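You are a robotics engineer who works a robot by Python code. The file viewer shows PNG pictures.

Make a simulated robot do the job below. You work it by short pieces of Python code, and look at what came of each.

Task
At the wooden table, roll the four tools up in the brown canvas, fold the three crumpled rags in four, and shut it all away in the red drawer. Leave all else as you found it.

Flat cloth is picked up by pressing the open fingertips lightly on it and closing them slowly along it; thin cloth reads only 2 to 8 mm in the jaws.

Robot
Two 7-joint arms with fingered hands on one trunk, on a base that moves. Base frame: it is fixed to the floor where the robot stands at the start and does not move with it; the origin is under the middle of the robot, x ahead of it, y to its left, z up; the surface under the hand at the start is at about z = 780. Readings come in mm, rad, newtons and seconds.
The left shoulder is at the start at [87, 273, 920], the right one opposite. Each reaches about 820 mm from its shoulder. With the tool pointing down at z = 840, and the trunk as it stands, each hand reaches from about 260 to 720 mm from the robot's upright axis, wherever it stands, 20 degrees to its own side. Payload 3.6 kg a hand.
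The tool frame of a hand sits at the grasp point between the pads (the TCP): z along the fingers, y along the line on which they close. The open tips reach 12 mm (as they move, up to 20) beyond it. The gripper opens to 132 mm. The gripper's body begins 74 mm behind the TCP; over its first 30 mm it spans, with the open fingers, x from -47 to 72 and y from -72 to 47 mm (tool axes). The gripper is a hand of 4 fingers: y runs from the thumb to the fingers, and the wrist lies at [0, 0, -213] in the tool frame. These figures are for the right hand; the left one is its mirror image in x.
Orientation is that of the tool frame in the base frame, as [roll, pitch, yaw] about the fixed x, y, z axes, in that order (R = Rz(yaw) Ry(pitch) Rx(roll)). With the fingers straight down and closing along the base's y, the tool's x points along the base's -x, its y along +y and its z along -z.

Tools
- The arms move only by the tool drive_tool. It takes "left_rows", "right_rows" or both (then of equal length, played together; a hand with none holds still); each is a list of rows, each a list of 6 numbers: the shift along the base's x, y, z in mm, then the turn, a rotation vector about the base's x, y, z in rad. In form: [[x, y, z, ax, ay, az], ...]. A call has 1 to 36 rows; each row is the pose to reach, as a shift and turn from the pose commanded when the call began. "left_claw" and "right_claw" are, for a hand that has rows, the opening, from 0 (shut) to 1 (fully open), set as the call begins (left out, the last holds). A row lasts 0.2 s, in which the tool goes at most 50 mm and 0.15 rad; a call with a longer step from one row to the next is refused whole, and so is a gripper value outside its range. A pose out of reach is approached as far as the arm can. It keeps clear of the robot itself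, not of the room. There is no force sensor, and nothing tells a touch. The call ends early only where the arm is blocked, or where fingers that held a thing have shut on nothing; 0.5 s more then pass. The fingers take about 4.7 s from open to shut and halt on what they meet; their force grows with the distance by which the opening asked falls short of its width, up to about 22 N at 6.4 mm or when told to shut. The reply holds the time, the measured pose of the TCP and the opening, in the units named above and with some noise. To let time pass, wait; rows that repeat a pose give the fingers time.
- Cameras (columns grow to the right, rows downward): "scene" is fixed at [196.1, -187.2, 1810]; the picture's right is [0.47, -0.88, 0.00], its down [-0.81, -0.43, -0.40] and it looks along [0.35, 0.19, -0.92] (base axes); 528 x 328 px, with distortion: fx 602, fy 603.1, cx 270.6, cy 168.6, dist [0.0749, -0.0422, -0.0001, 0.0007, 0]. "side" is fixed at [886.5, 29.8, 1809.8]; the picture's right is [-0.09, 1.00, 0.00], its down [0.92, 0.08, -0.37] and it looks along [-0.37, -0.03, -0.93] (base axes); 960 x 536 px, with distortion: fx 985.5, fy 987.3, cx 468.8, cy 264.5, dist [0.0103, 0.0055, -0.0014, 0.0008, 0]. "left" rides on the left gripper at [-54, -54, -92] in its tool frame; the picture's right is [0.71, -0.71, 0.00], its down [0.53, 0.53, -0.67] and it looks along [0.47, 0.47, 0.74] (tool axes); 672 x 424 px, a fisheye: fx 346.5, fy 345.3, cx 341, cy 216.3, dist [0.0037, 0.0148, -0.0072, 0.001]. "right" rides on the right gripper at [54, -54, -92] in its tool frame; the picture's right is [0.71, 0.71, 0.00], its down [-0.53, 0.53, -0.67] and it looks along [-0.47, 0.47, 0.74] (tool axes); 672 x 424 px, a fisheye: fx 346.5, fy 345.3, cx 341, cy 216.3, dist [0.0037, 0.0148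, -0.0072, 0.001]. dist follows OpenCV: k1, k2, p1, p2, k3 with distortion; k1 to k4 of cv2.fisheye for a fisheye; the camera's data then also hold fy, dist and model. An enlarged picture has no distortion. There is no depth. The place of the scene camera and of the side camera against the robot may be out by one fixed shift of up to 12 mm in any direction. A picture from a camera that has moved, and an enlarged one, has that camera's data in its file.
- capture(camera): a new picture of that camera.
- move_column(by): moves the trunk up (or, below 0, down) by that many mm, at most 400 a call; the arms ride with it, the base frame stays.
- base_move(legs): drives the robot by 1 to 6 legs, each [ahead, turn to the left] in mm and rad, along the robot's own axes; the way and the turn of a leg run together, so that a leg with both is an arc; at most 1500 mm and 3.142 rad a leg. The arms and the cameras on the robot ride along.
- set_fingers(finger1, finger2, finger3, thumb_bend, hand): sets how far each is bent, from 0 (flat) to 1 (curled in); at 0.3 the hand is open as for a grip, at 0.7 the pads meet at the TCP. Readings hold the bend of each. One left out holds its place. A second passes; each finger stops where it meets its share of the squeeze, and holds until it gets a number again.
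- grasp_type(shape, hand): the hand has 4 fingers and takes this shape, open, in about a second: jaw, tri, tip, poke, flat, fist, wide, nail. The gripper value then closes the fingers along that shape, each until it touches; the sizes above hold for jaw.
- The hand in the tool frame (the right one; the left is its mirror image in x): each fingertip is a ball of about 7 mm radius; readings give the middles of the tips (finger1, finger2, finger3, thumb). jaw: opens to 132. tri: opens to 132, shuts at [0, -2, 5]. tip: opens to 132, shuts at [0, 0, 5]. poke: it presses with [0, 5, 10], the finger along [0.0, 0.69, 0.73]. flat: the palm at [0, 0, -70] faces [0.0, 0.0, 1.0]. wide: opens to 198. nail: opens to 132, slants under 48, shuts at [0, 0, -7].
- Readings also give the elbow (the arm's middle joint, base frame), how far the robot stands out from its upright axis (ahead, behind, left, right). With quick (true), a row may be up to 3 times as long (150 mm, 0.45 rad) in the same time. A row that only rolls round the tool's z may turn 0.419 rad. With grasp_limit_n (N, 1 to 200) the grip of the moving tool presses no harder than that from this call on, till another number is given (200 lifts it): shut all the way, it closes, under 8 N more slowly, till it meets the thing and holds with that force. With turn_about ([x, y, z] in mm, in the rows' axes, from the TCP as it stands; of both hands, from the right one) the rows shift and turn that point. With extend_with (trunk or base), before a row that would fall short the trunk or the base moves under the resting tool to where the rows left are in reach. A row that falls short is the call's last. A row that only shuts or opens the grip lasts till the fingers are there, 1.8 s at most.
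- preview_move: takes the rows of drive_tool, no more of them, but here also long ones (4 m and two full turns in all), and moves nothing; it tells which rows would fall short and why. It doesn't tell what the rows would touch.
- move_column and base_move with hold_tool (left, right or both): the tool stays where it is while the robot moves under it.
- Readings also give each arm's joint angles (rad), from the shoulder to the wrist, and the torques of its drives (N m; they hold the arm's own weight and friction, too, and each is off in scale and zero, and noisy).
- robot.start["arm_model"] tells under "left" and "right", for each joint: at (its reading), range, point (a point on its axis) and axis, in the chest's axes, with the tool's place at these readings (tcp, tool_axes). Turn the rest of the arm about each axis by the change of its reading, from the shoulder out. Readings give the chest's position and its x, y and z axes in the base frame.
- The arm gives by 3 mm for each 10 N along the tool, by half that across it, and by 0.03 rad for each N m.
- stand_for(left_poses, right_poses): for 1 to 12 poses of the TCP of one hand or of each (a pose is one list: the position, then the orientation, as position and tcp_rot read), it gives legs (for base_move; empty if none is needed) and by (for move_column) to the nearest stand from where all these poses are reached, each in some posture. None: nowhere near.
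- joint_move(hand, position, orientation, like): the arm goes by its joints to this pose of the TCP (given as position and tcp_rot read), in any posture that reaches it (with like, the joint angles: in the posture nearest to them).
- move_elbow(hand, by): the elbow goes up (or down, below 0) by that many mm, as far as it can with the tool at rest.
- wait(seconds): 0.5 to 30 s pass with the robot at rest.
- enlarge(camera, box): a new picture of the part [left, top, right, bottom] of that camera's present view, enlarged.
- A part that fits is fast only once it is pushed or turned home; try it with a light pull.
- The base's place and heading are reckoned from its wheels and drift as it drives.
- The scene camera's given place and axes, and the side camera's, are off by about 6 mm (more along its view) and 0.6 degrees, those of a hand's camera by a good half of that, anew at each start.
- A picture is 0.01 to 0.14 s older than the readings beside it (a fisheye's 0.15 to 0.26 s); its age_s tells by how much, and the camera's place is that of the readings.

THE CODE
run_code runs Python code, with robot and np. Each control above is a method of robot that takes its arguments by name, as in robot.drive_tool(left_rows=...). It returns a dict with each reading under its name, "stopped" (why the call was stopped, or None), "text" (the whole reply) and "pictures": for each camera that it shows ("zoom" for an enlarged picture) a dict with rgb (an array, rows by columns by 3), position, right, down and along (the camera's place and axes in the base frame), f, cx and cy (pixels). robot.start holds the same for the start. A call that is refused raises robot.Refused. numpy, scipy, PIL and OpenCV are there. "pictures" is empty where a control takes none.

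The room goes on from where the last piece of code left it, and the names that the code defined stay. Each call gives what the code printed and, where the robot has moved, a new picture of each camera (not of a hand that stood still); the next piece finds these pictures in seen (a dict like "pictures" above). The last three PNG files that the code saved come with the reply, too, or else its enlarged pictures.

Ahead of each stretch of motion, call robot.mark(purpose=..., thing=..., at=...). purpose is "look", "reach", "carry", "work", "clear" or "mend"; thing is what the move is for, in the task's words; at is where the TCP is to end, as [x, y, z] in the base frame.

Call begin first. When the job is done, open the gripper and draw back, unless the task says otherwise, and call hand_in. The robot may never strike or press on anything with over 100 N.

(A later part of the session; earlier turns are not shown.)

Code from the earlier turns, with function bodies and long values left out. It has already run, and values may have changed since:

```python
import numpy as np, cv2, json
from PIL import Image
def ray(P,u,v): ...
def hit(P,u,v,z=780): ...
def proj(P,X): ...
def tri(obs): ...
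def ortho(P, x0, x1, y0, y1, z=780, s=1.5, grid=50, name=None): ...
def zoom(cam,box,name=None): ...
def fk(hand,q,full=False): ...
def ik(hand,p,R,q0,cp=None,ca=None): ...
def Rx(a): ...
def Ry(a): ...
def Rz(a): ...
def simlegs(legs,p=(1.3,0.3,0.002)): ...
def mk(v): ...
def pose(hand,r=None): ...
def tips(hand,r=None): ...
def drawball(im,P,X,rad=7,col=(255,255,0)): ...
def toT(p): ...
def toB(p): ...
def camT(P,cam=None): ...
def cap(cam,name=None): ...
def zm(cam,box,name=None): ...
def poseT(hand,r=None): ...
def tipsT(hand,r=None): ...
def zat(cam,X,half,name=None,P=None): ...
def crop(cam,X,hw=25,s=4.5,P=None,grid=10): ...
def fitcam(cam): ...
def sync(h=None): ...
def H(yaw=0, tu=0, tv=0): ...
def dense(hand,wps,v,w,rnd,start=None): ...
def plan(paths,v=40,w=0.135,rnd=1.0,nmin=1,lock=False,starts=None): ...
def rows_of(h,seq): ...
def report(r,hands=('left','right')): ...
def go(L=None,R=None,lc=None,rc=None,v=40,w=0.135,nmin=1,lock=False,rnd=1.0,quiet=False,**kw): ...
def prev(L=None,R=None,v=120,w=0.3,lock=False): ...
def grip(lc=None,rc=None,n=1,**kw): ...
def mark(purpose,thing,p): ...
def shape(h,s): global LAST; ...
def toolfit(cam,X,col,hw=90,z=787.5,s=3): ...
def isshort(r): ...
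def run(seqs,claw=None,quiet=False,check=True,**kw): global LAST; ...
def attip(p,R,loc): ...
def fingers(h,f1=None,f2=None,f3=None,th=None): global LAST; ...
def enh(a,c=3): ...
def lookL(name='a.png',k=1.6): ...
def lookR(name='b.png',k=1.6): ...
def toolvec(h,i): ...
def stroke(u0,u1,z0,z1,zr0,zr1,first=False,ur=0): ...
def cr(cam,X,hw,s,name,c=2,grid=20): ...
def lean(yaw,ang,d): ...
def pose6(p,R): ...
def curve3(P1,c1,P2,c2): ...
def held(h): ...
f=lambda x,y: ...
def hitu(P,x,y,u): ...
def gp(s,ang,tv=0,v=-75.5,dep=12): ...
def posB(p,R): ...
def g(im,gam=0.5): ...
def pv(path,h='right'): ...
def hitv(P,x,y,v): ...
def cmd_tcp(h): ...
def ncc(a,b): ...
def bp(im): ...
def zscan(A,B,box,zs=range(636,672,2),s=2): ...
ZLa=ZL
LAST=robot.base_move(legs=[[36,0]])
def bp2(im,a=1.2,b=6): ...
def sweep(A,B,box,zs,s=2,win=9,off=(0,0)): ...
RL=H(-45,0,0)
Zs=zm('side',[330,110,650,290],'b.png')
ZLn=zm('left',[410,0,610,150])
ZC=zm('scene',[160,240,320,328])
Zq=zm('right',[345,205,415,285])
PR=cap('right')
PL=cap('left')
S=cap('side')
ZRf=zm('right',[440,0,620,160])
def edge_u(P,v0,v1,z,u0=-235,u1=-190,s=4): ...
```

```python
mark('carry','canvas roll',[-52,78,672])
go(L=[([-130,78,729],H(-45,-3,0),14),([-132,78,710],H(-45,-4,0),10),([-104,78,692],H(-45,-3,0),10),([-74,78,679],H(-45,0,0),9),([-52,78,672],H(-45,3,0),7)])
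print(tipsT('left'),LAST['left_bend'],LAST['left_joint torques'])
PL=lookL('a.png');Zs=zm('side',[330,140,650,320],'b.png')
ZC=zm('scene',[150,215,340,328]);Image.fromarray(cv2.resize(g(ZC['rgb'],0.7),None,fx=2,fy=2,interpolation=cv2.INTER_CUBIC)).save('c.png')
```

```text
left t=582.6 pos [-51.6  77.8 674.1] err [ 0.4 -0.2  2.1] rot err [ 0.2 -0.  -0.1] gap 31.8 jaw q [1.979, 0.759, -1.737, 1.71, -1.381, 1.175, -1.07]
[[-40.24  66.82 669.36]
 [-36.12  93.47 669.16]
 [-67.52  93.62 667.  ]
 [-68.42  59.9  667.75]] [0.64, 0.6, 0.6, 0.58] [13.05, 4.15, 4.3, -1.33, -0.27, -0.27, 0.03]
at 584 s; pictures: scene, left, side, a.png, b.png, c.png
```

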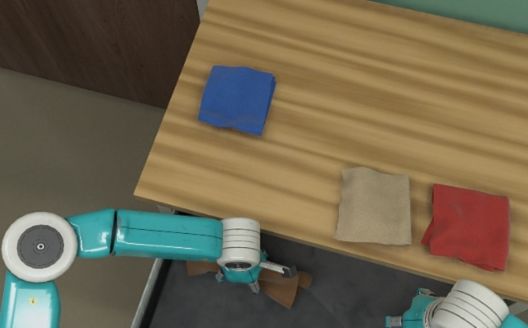

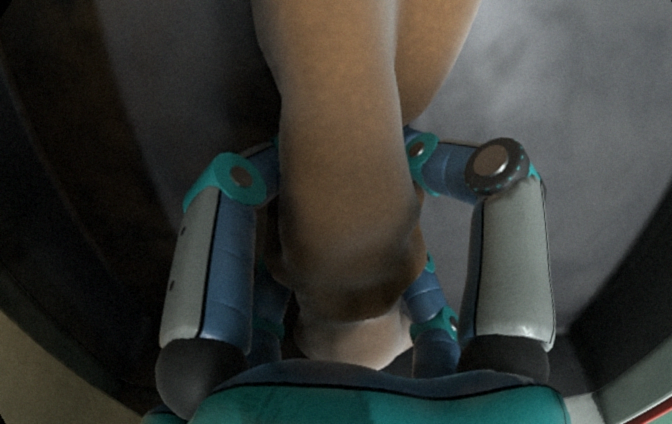

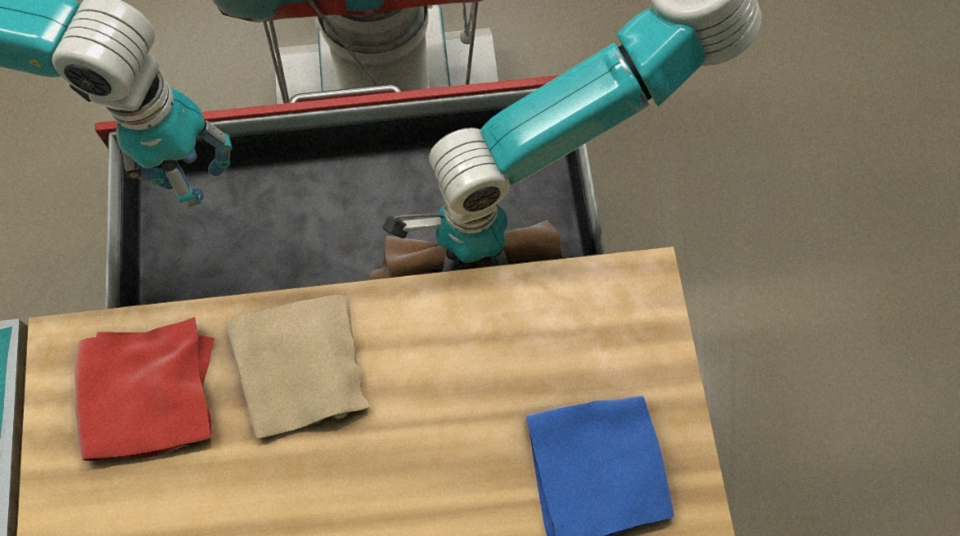

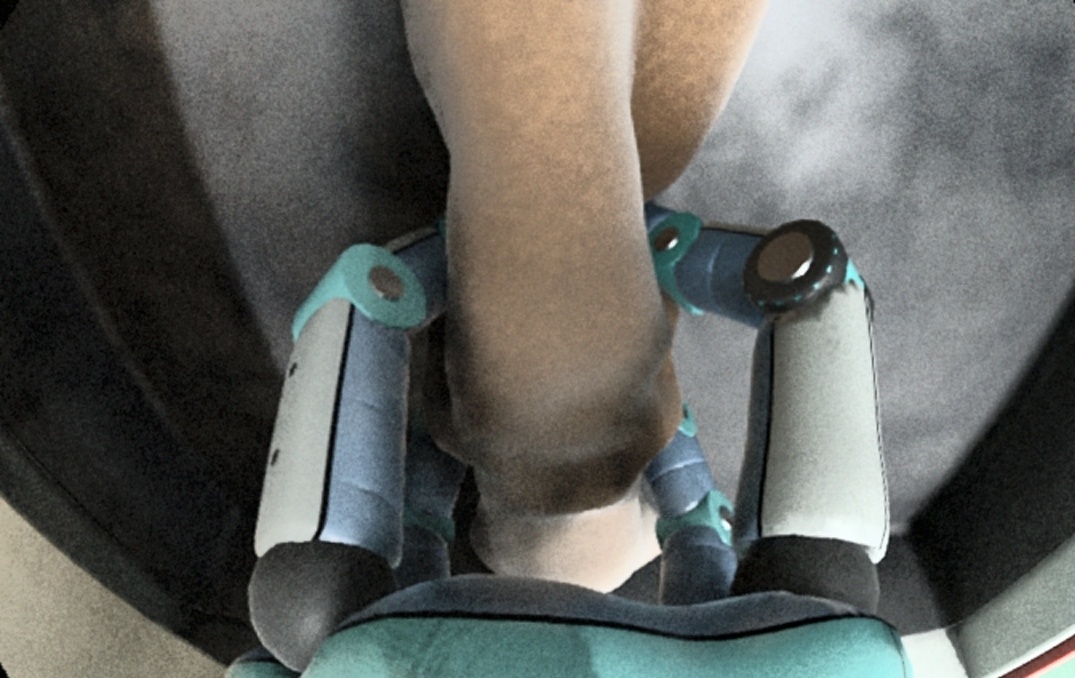

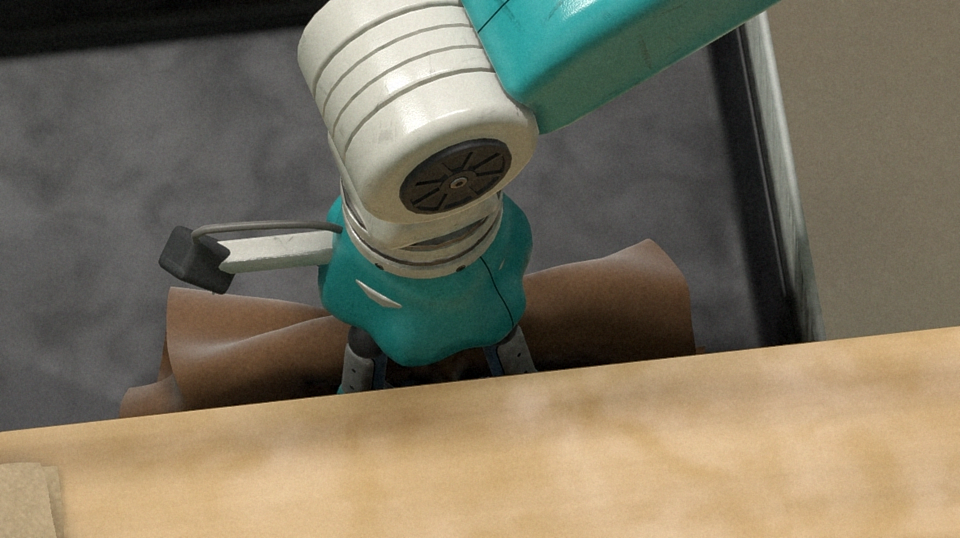

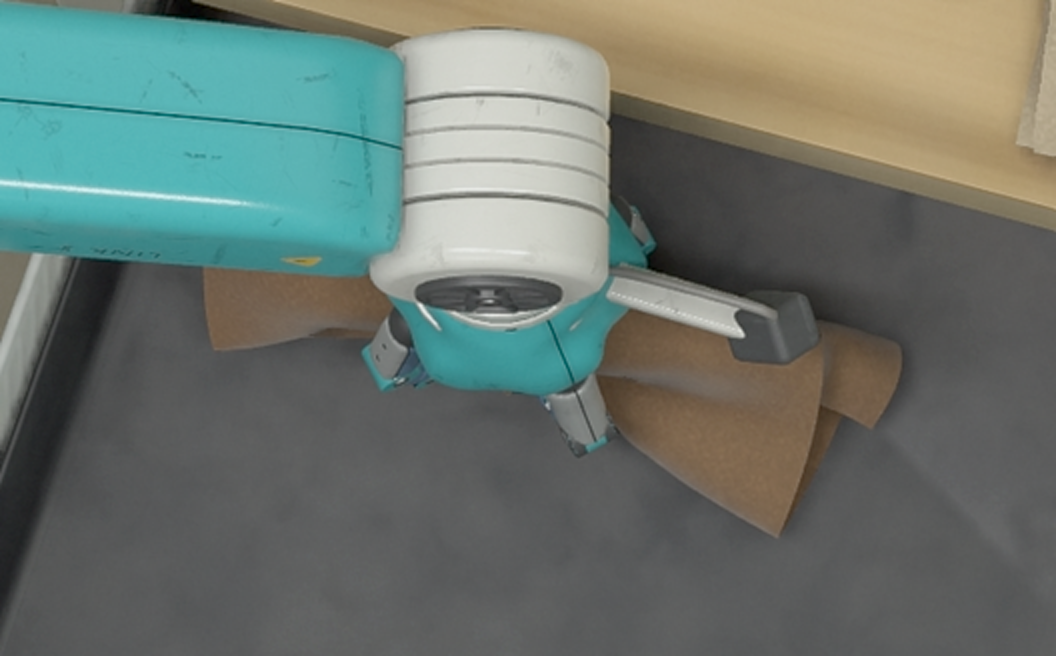

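```python
mark('clear','canvas roll',[-70,90,800])
go(L=[([-52,78,676.5],H(-45,3,0),3)],lc=100,nmin=12)
print(tipsT('left'),LAST['left_bend'])
PL=lookL('a.png')
ZC=zm('scene',[150,215,340,328]);Image.fromarray(cv2.resize(g(ZC['rgb'],0.7),None,fx=2,fy=2,interpolation=cv2.INTER_CUBIC)).save('c.png')
```

```text
left t=587.1 pos [-52.2  77.3 676.8] err [-0.2 -0.7  0.3] rot err [ 0.2 -0.  -0.1] gap 97.4 jaw q [1.983, 0.761, -1.733, 1.714, -1.377, 1.18, -1.07]
[[-12.48  37.91 673.77]
 [-12.19 116.96 674.93]
 [-92.35 118.3  669.6 ]
 [-91.59  38.54 670.09]] [0.4, 0.4, 0.4, 0.41]
at 587 s; pictures: scene, left, side, a.png, c.png
```

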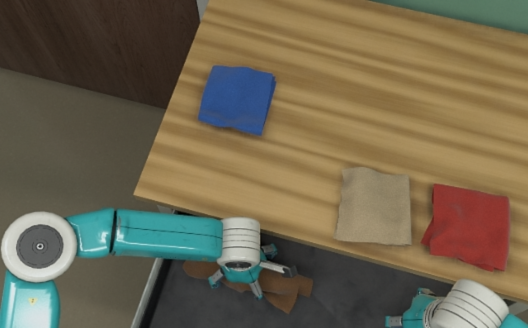

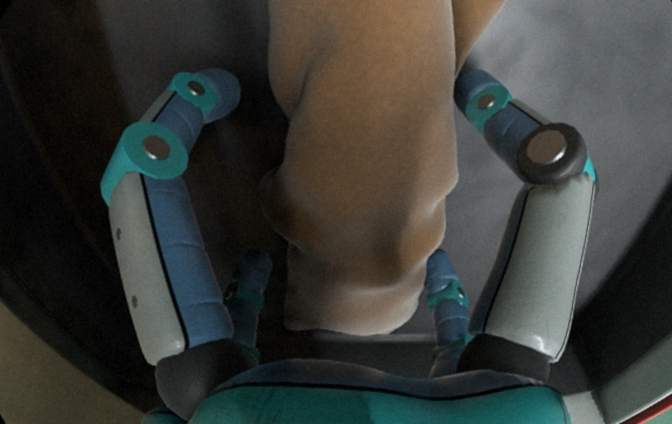

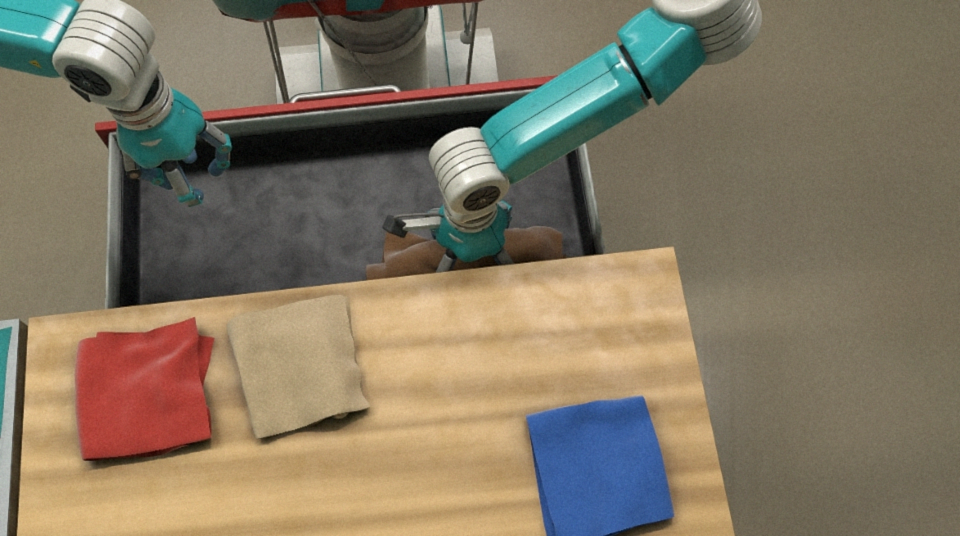

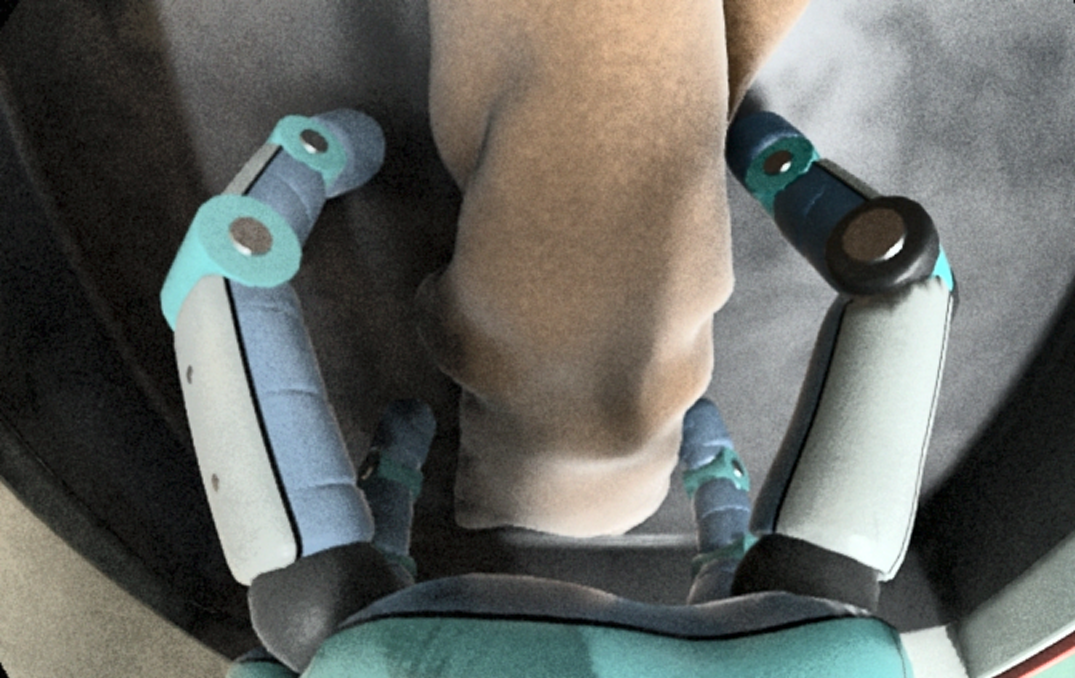

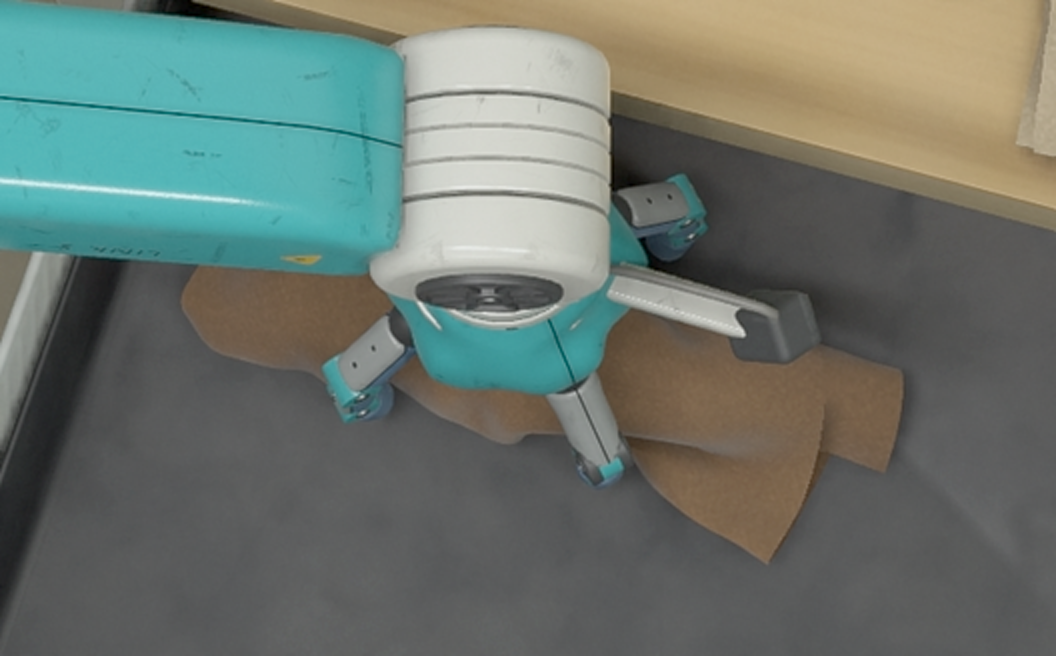

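```python
go(L=[([-60,78,684],H(-45,4,0),5),([-63,78,712],H(-45,8,0),10),([-72,84,790],H(-47,10,0),25),([-45,110,850],H(-60,12,0),30),([40,150,860],H(-80,16,0),35)],lc=108)
PL=lookL('a.png');Zs=zm('side',[330,150,620,310],'b.png')
ZC=zm('scene',[150,215,340,328]);Image.fromarray(cv2.resize(g(ZC['rgb'],0.7),None,fx=2,fy=2,interpolation=cv2.INTER_CUBIC)).save('c.png')
```

```text
left t=590.4 pos [ 39.3 149.9 860.3] err [-0.7 -0.1  0.3] rot err [-0.1  0.   0.1] gap 106.4 jaw q [2.173, 0.958, -1.604, 1.487, -1.326, 1.396, -2.012]
at 590 s; pictures: scene, left, side, a.png, b.png, c.png
```

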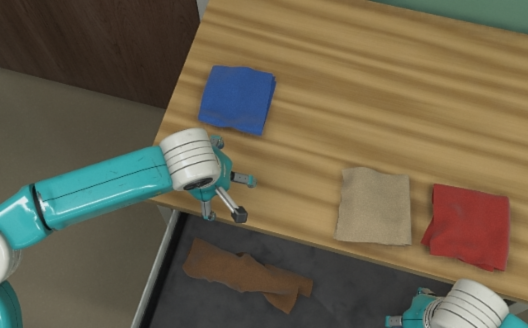

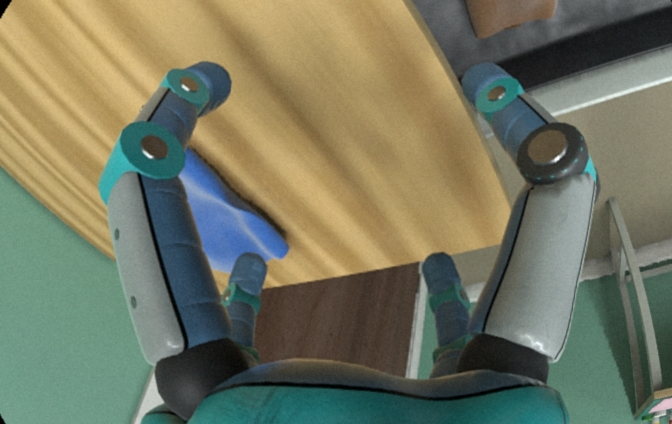

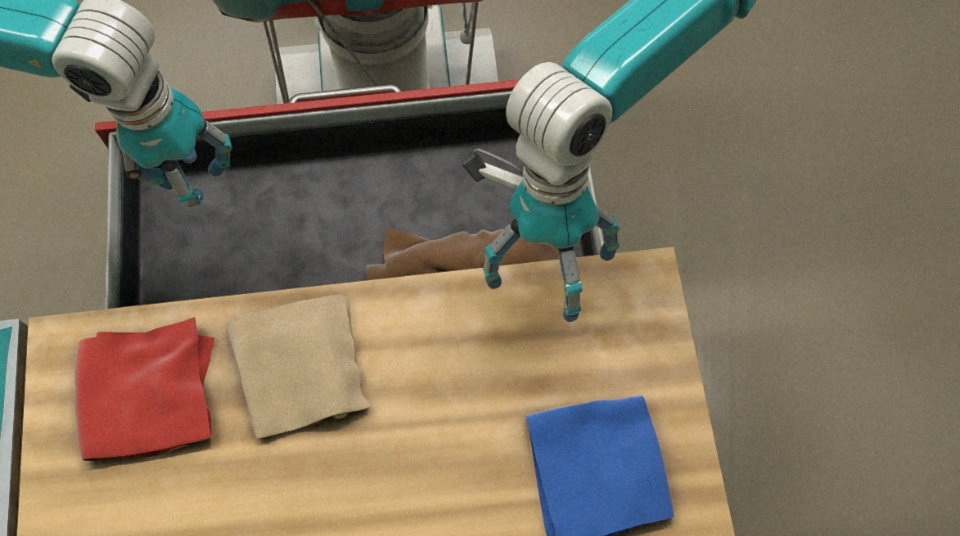

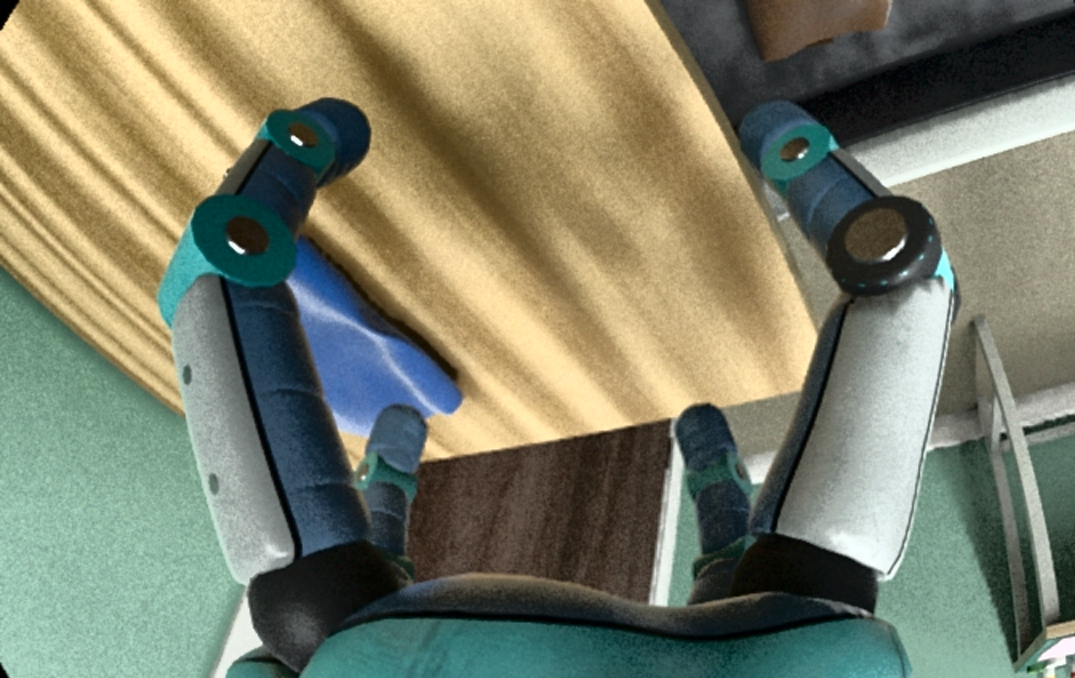

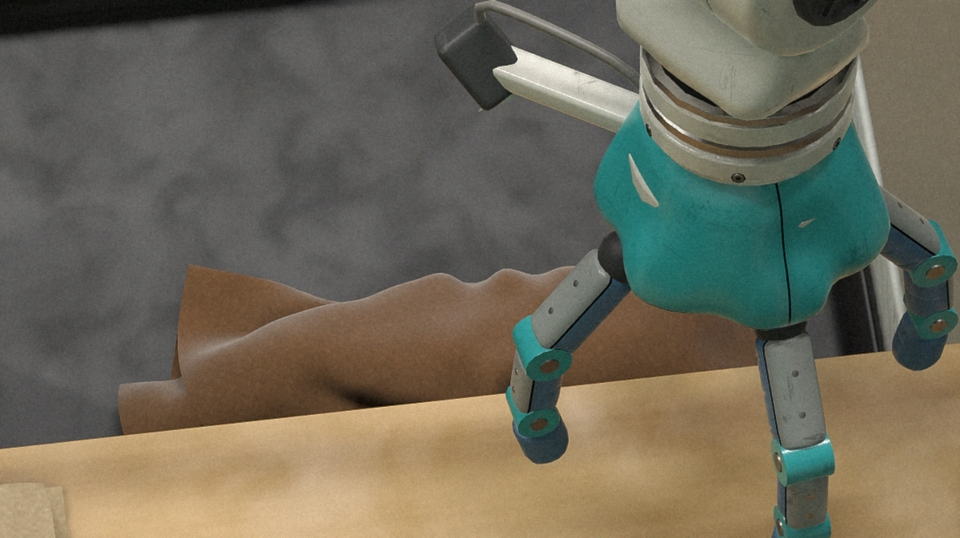

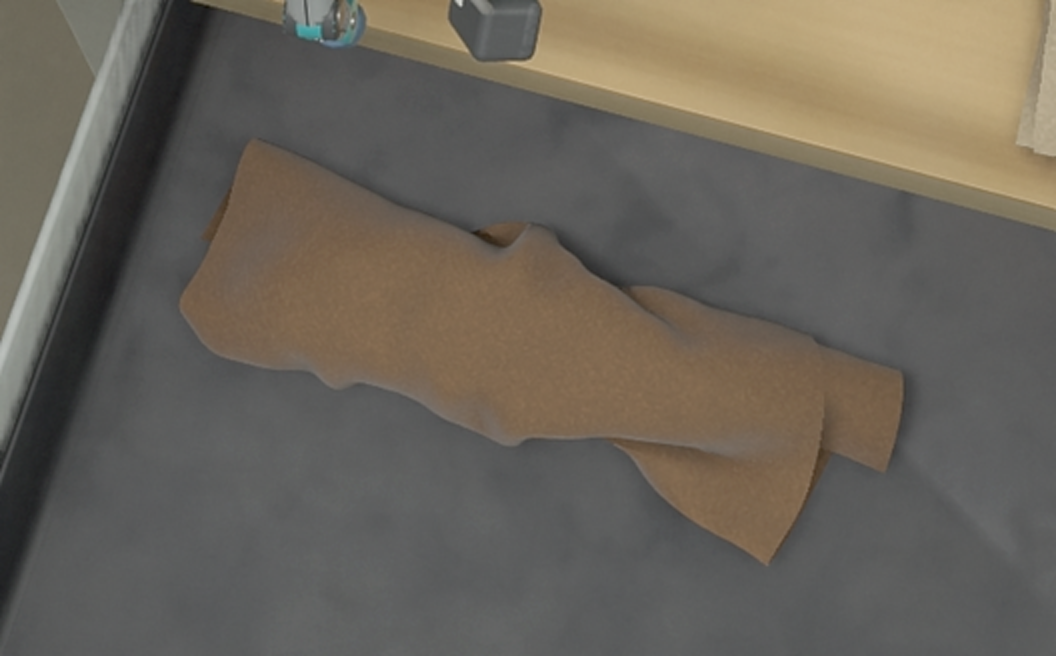

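```python
Image.fromarray(enh(ortho(ZC,-150,20,-100,220,z=670,s=3,grid=20))).save('a.png')
PR=cap('right')
Zq=zat('right',[-55,-20,675],45,P=PR);Image.fromarray(g(Zq['rgb'],0.6)).save('b.png')
Zq2=zm('left',[450,0,570,60],'c.png')
```

```text
at 590 s; pictures: a.png, b.png, c.png
```

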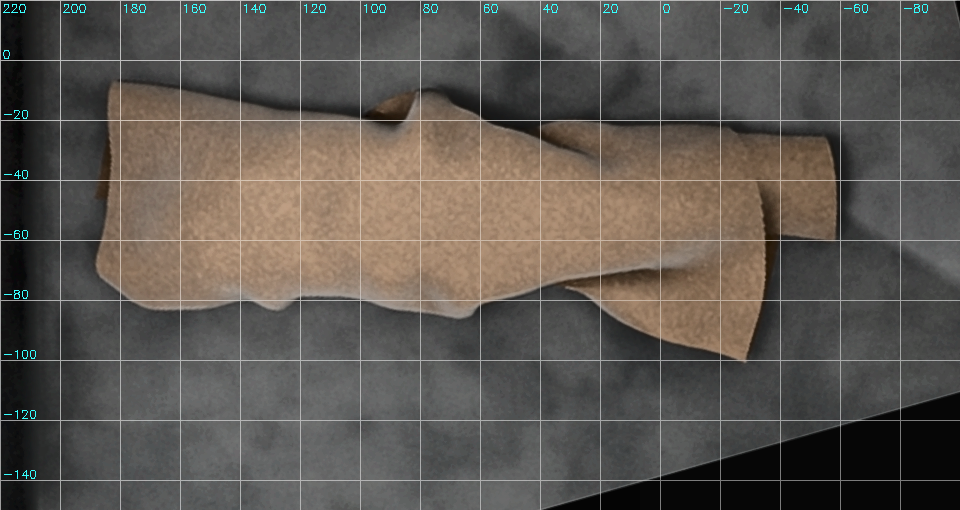

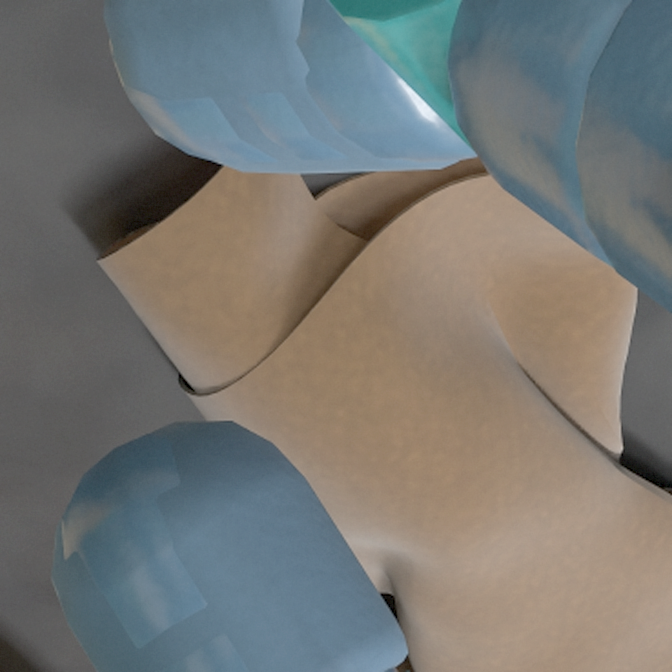

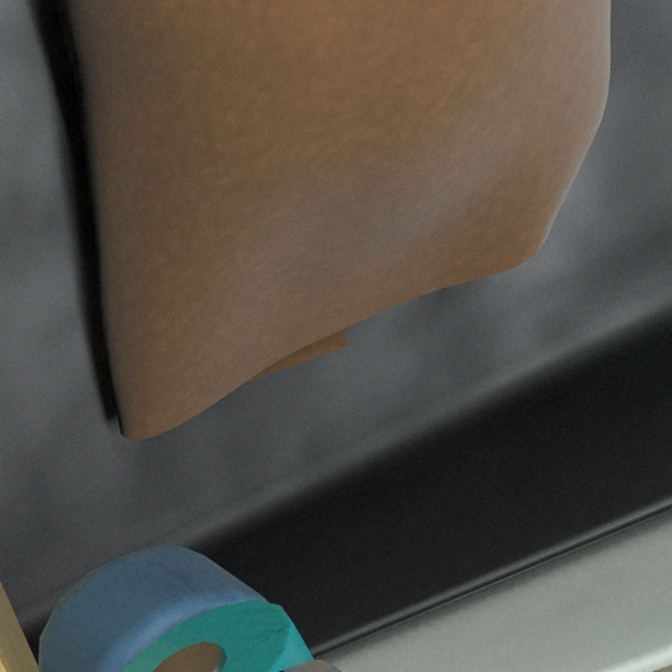

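```python
S=cap('side');C=cap('scene')
Zs=zm('side',[500,380,700,536]);Zc=zm('scene',[180,55,300,145])
Image.fromarray(np.hstack([enh(ortho(Zs,150,330,80,260,z=785,s=2.6,grid=20)),enh(ortho(Zc,150,330,80,260,z=785,s=2.6,grid=20))])).save('b.png')
mark('reach','blue rag',[184,166,795])
shape('left','tip')
go(L=[([150,166,835],H(-90,20,0))],lc=38,v=12,nmin=16,grasp_limit_n=20)
print(tipsT('left'))
PL=lookL('a.png')
Zq=zat('left',[185,166,785],110,'c.png')
```

```text
left tip [0.07, 0.3, 0.1, 0.3] [[-95.4, 0.4, -8.8], [0.1, 72.1, 4.6], [93.4, 0.2, -6.5], [-0.4, -71.7, 5.1]]
left t=594.8 pos [149.5 166.1 834.3] err [-0.5  0.1 -0.7] rot err [-0.2  0.3  0.1] gap 37.6 tip q [2.046, 0.726, -1.583, 0.934, -1.391, 1.339, -2.51]
[[146.72  70.36 843.19]
 [175.08 166.47 838.02]
 [146.54 262.56 842.87]
 [126.44 165.94 820.51]]
at 595 s; pictures: scene, left, side, b.png, a.png, c.png
```

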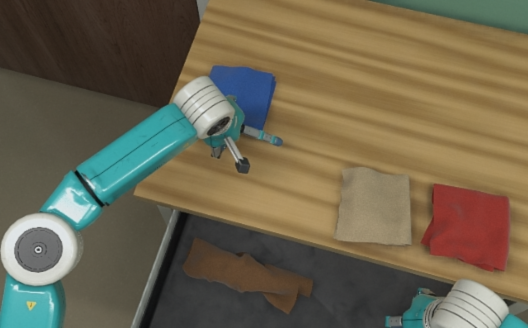

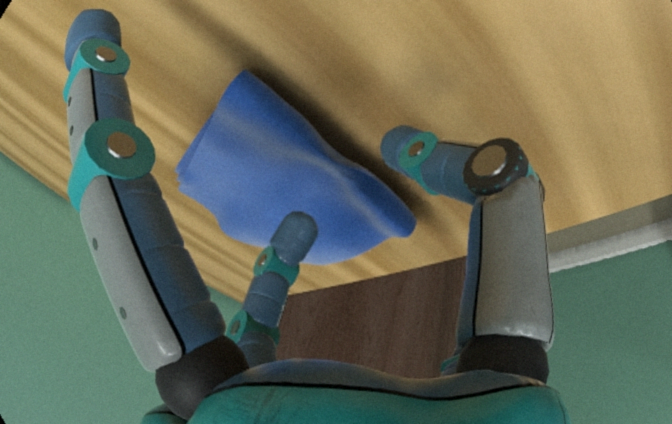

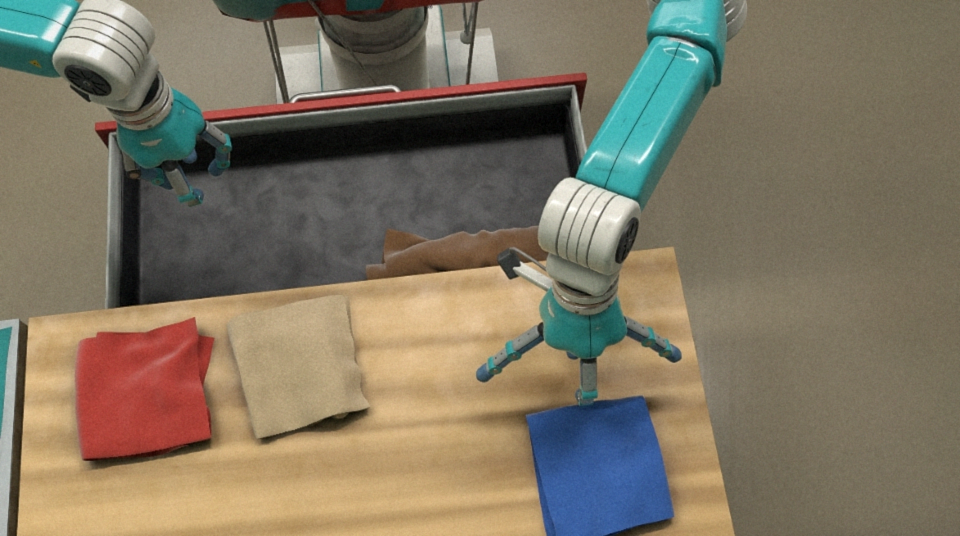

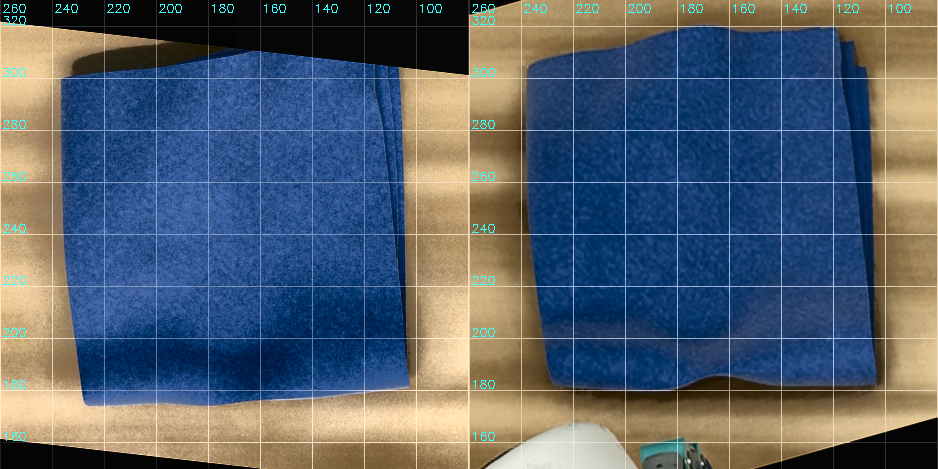

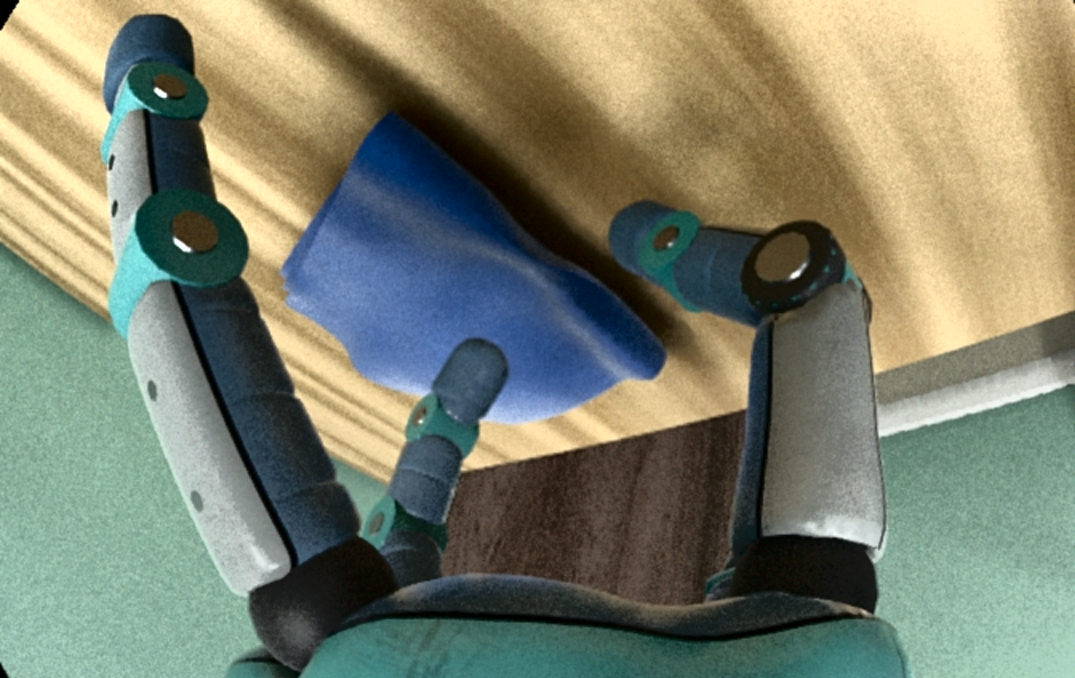

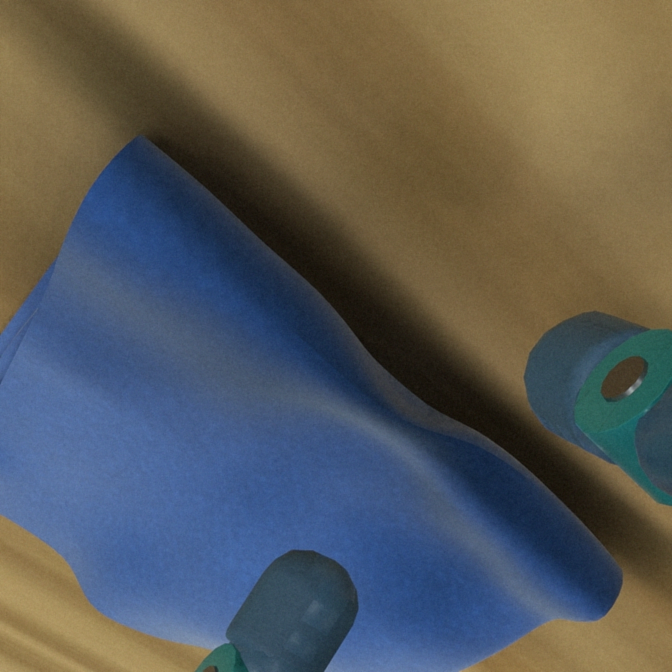

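```python
for px in [(140,137),(300,275),(385,372),(470,428),(620,575)]:print(hit(Zq,*px,788),hit(Zq,*px,796))
RB=H(-90,22,0)
def thumb_at(p,R,r):return attip(p,R,[0,-r,5])
a=thumb_at([158,166,786],RB,26);b=thumb_at([177,166,785],RB,26)
go(L=[(a[0]+[-3,0,12],RB,12),(a[0],RB,6),(b[0],RB,5)])
print(tipsT('left'))
PL=lookL('a.png');Zq=zat('left',[185,166,790],90,'c.png')
```

```text
[173.74 114.97 788.  ] [166.43 114.84 796.  ]
[173.19 145.54 788.  ] [165.91 143.27 796.  ]
[177.06 168.24 788.  ] [169.51 164.4  796.  ]
[173.64 187.   788.  ] [166.33 181.85 796.  ]
[176.72 237.41 788.  ] [169.2  228.75 796.  ]
left t=597.0 pos [199.2 165.9 798.8] err [ 0.  -0.1 -0.6] rot err [0.3 0.2 0.1] gap 37.6 tip q [1.965, 0.49, -1.566, 0.475, -1.398, 1.288, -2.744]
[[196.2   70.01 806.71]
 [224.62 166.19 803.46]
 [195.81 262.2  808.12]
 [176.66 165.78 784.16]]
at 597 s; pictures: scene, left, side, a.png, c.png
```

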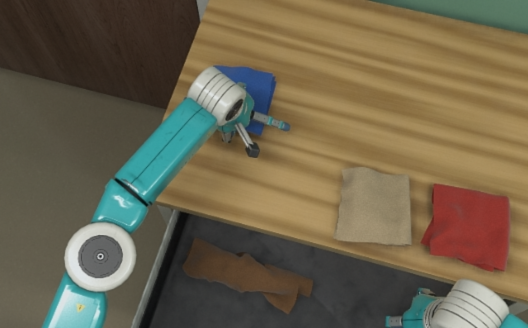

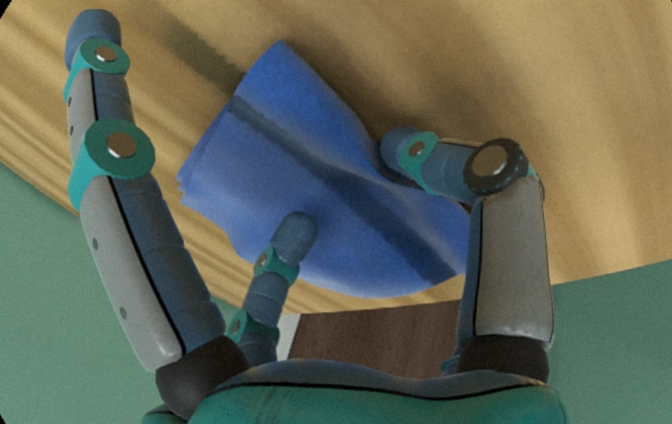

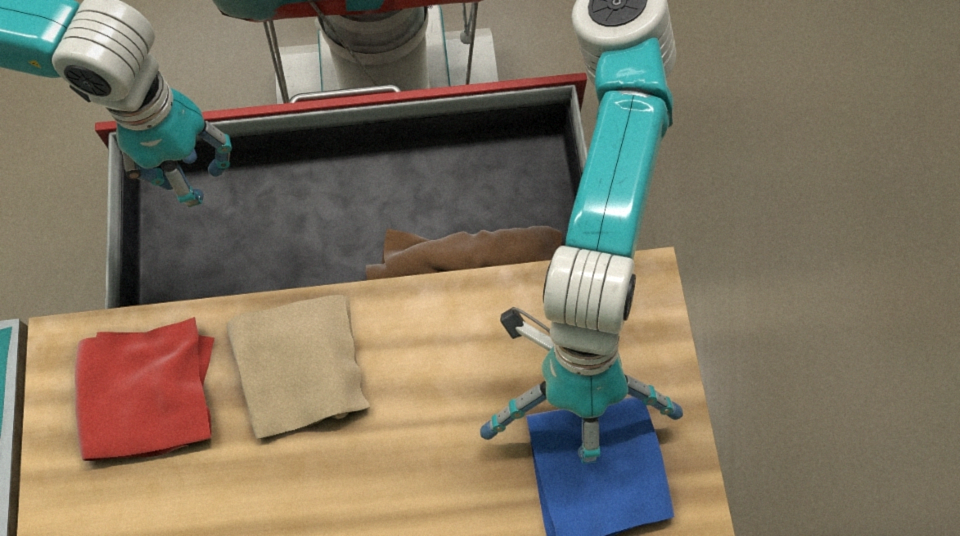

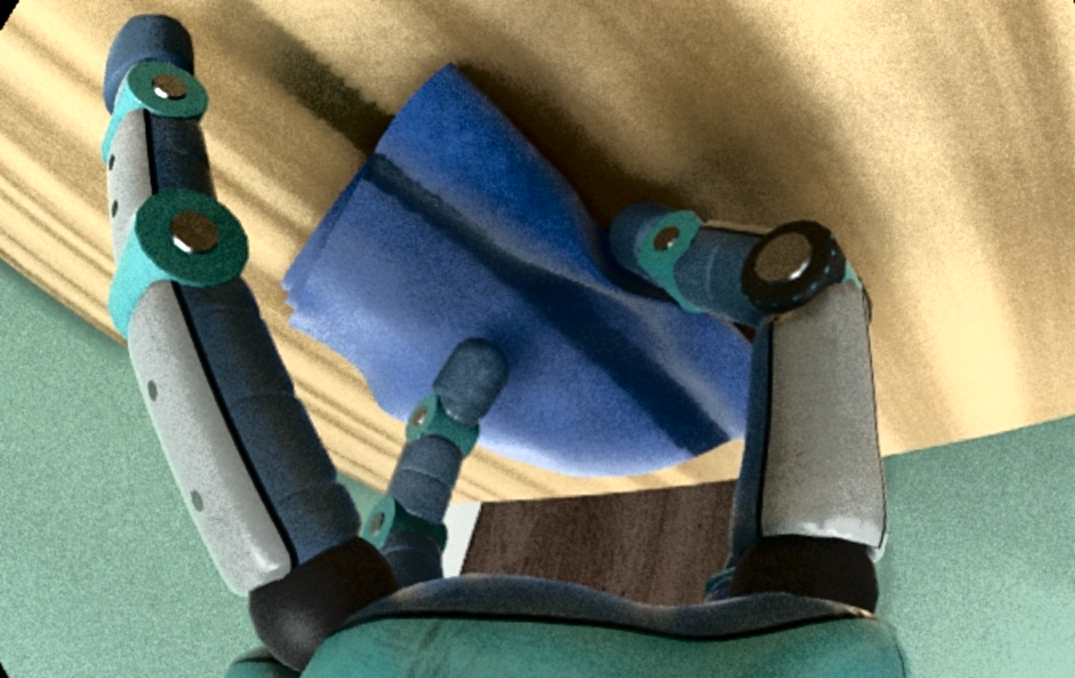

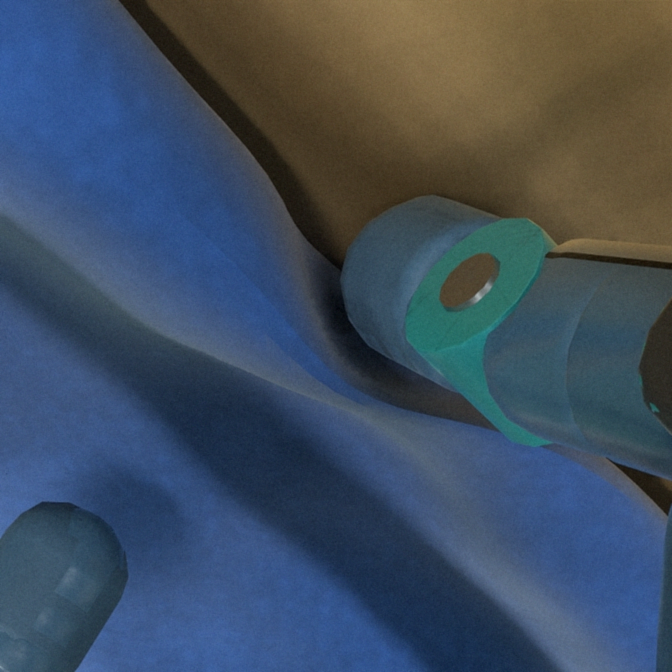

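```python
e=attip([195,166,786],RB,[0,0,5])
go(L=[(e[0],RB,2)],lc=0,nmin=6)
grip(lc=0)
print(tipsT('left'),held('left'))
PL=lookL('a.png');Zq=zat('left',[195,166,790],90,'c.png');Zs=zm('side',[500,380,700,536],'b.png')
```

```text
left t=598.6 pos [192.8 166.2 792.3] err [-0.4  0.2  1.7] rot err [-0.2 -0.   0.2] gap 0.0 tip q [1.957, 0.562, -1.574, 0.628, -1.412, 1.255, -2.66]
left t=599.4 pos [193.  166.3 791.4] err [-0.1  0.3  0.8] rot err [-0.2 -0.   0.1] gap 0.0 tip q [1.957, 0.562, -1.576, 0.628, -1.412, 1.253, -2.66]
[[192.69  80.94 792.68]
 [204.43 166.53 785.56]
 [192.08 251.64 793.18]
 [192.63 166.02 783.8 ]] 11.9
at 599 s; pictures: scene, left, side, a.png, c.png, b.png
```

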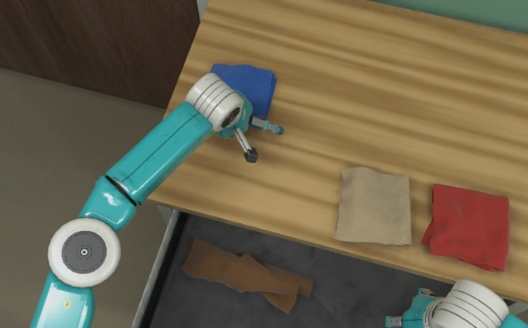

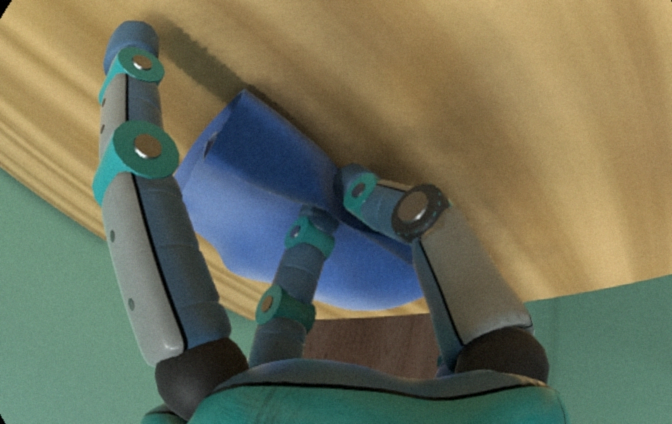

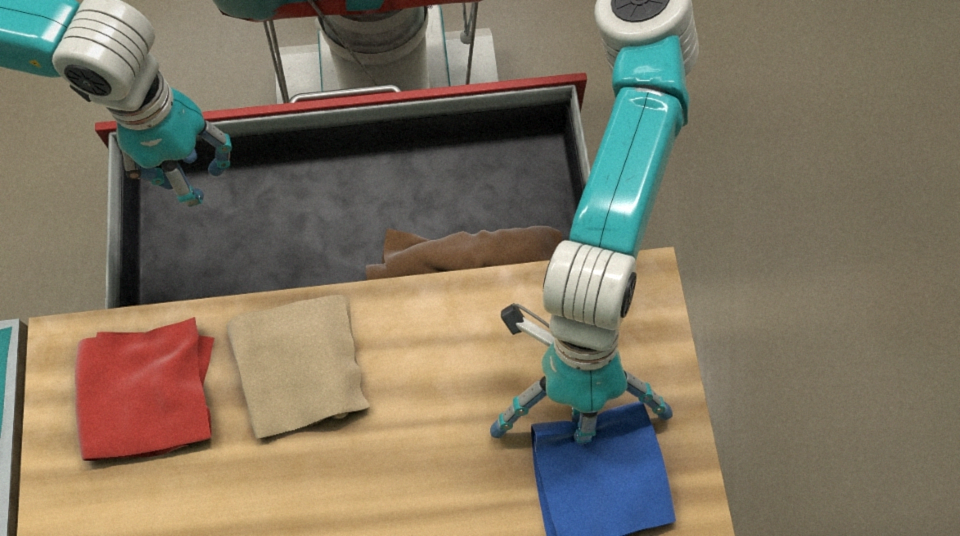

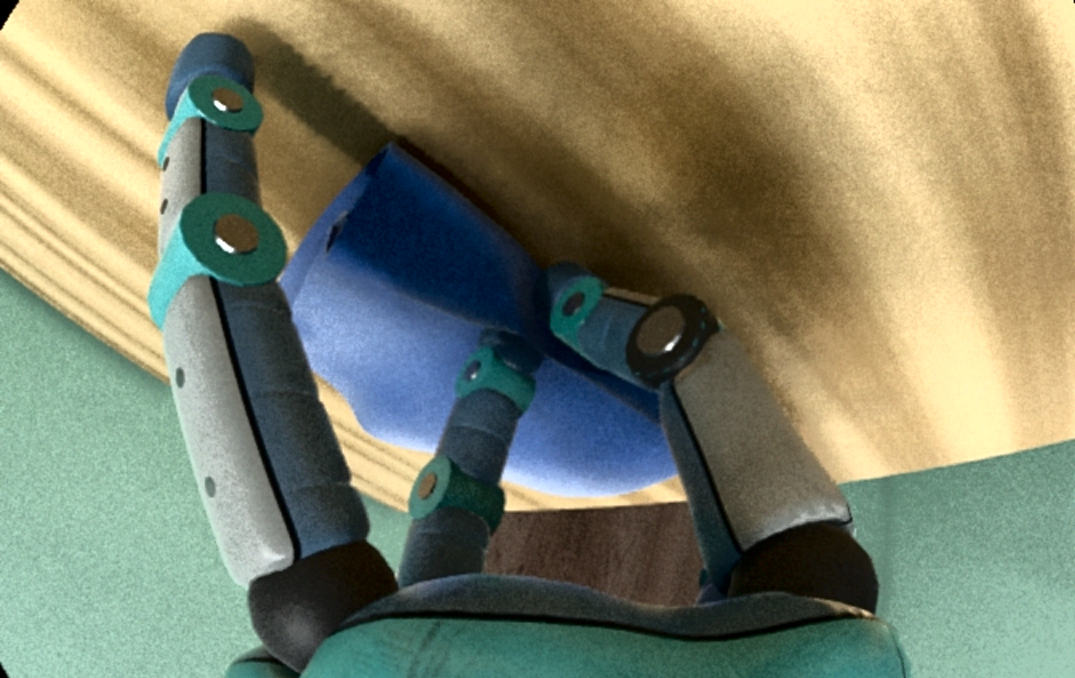

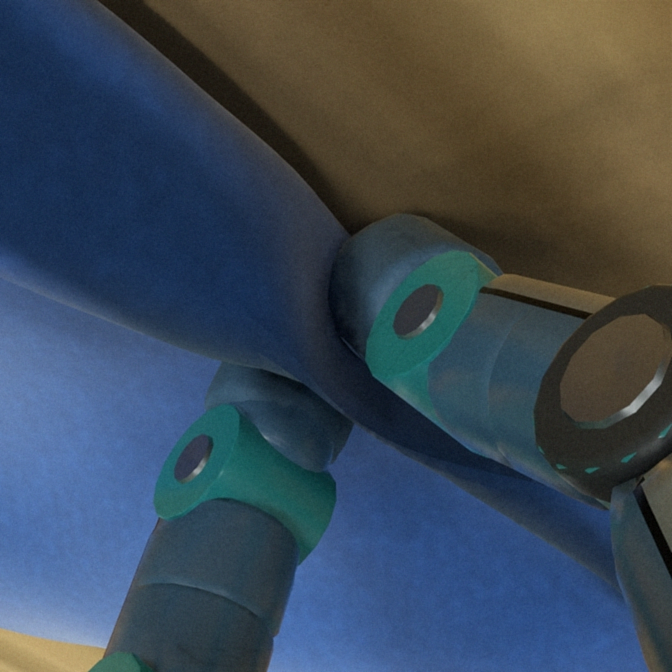

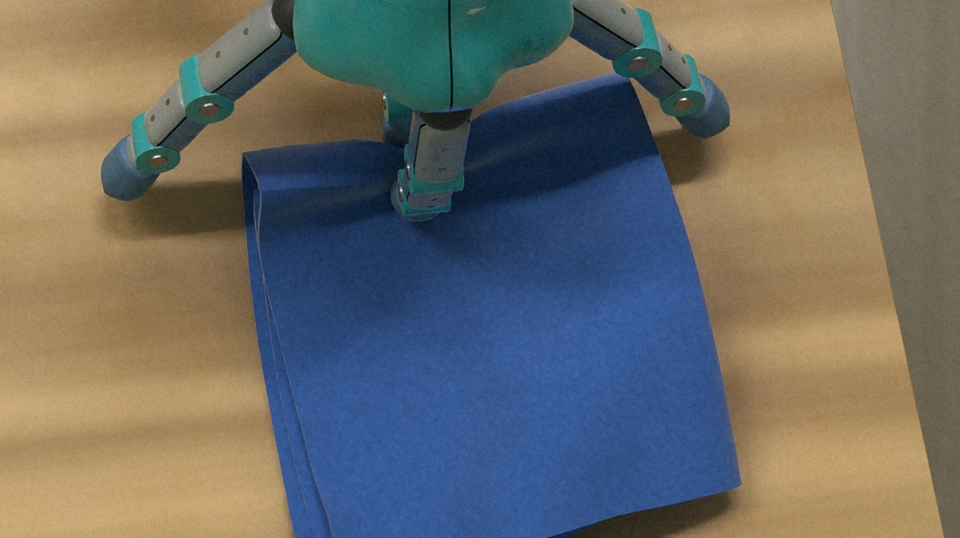

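```python
mark('carry','blue rag',[-102,105,698])
go(L=[([190,166,825],H(-90,22,0),10),([168,162,880],H(-90,18,0),16),([110,150,928],H(-90,10,0),20),([20,130,935],H(-90,4,0),22)])
print(held('left'))
PL=lookL('a.png');Zs=zat('side',[20,130,870],110,'b.png');Zq=zat('right',[20,130,870],70,'c.png')
```

```text
left t=603.1 pos [ 20.1 130.  934.9] err [ 0.1  0.  -0.1] rot err [-0.   0.   0.1] gap 0.0 tip q [2.236, 0.805, -1.485, 1.133, -1.159, 1.747, -2.323]
11.9
at 605 s; pictures: scene, left, side, a.png, b.png, c.png
```

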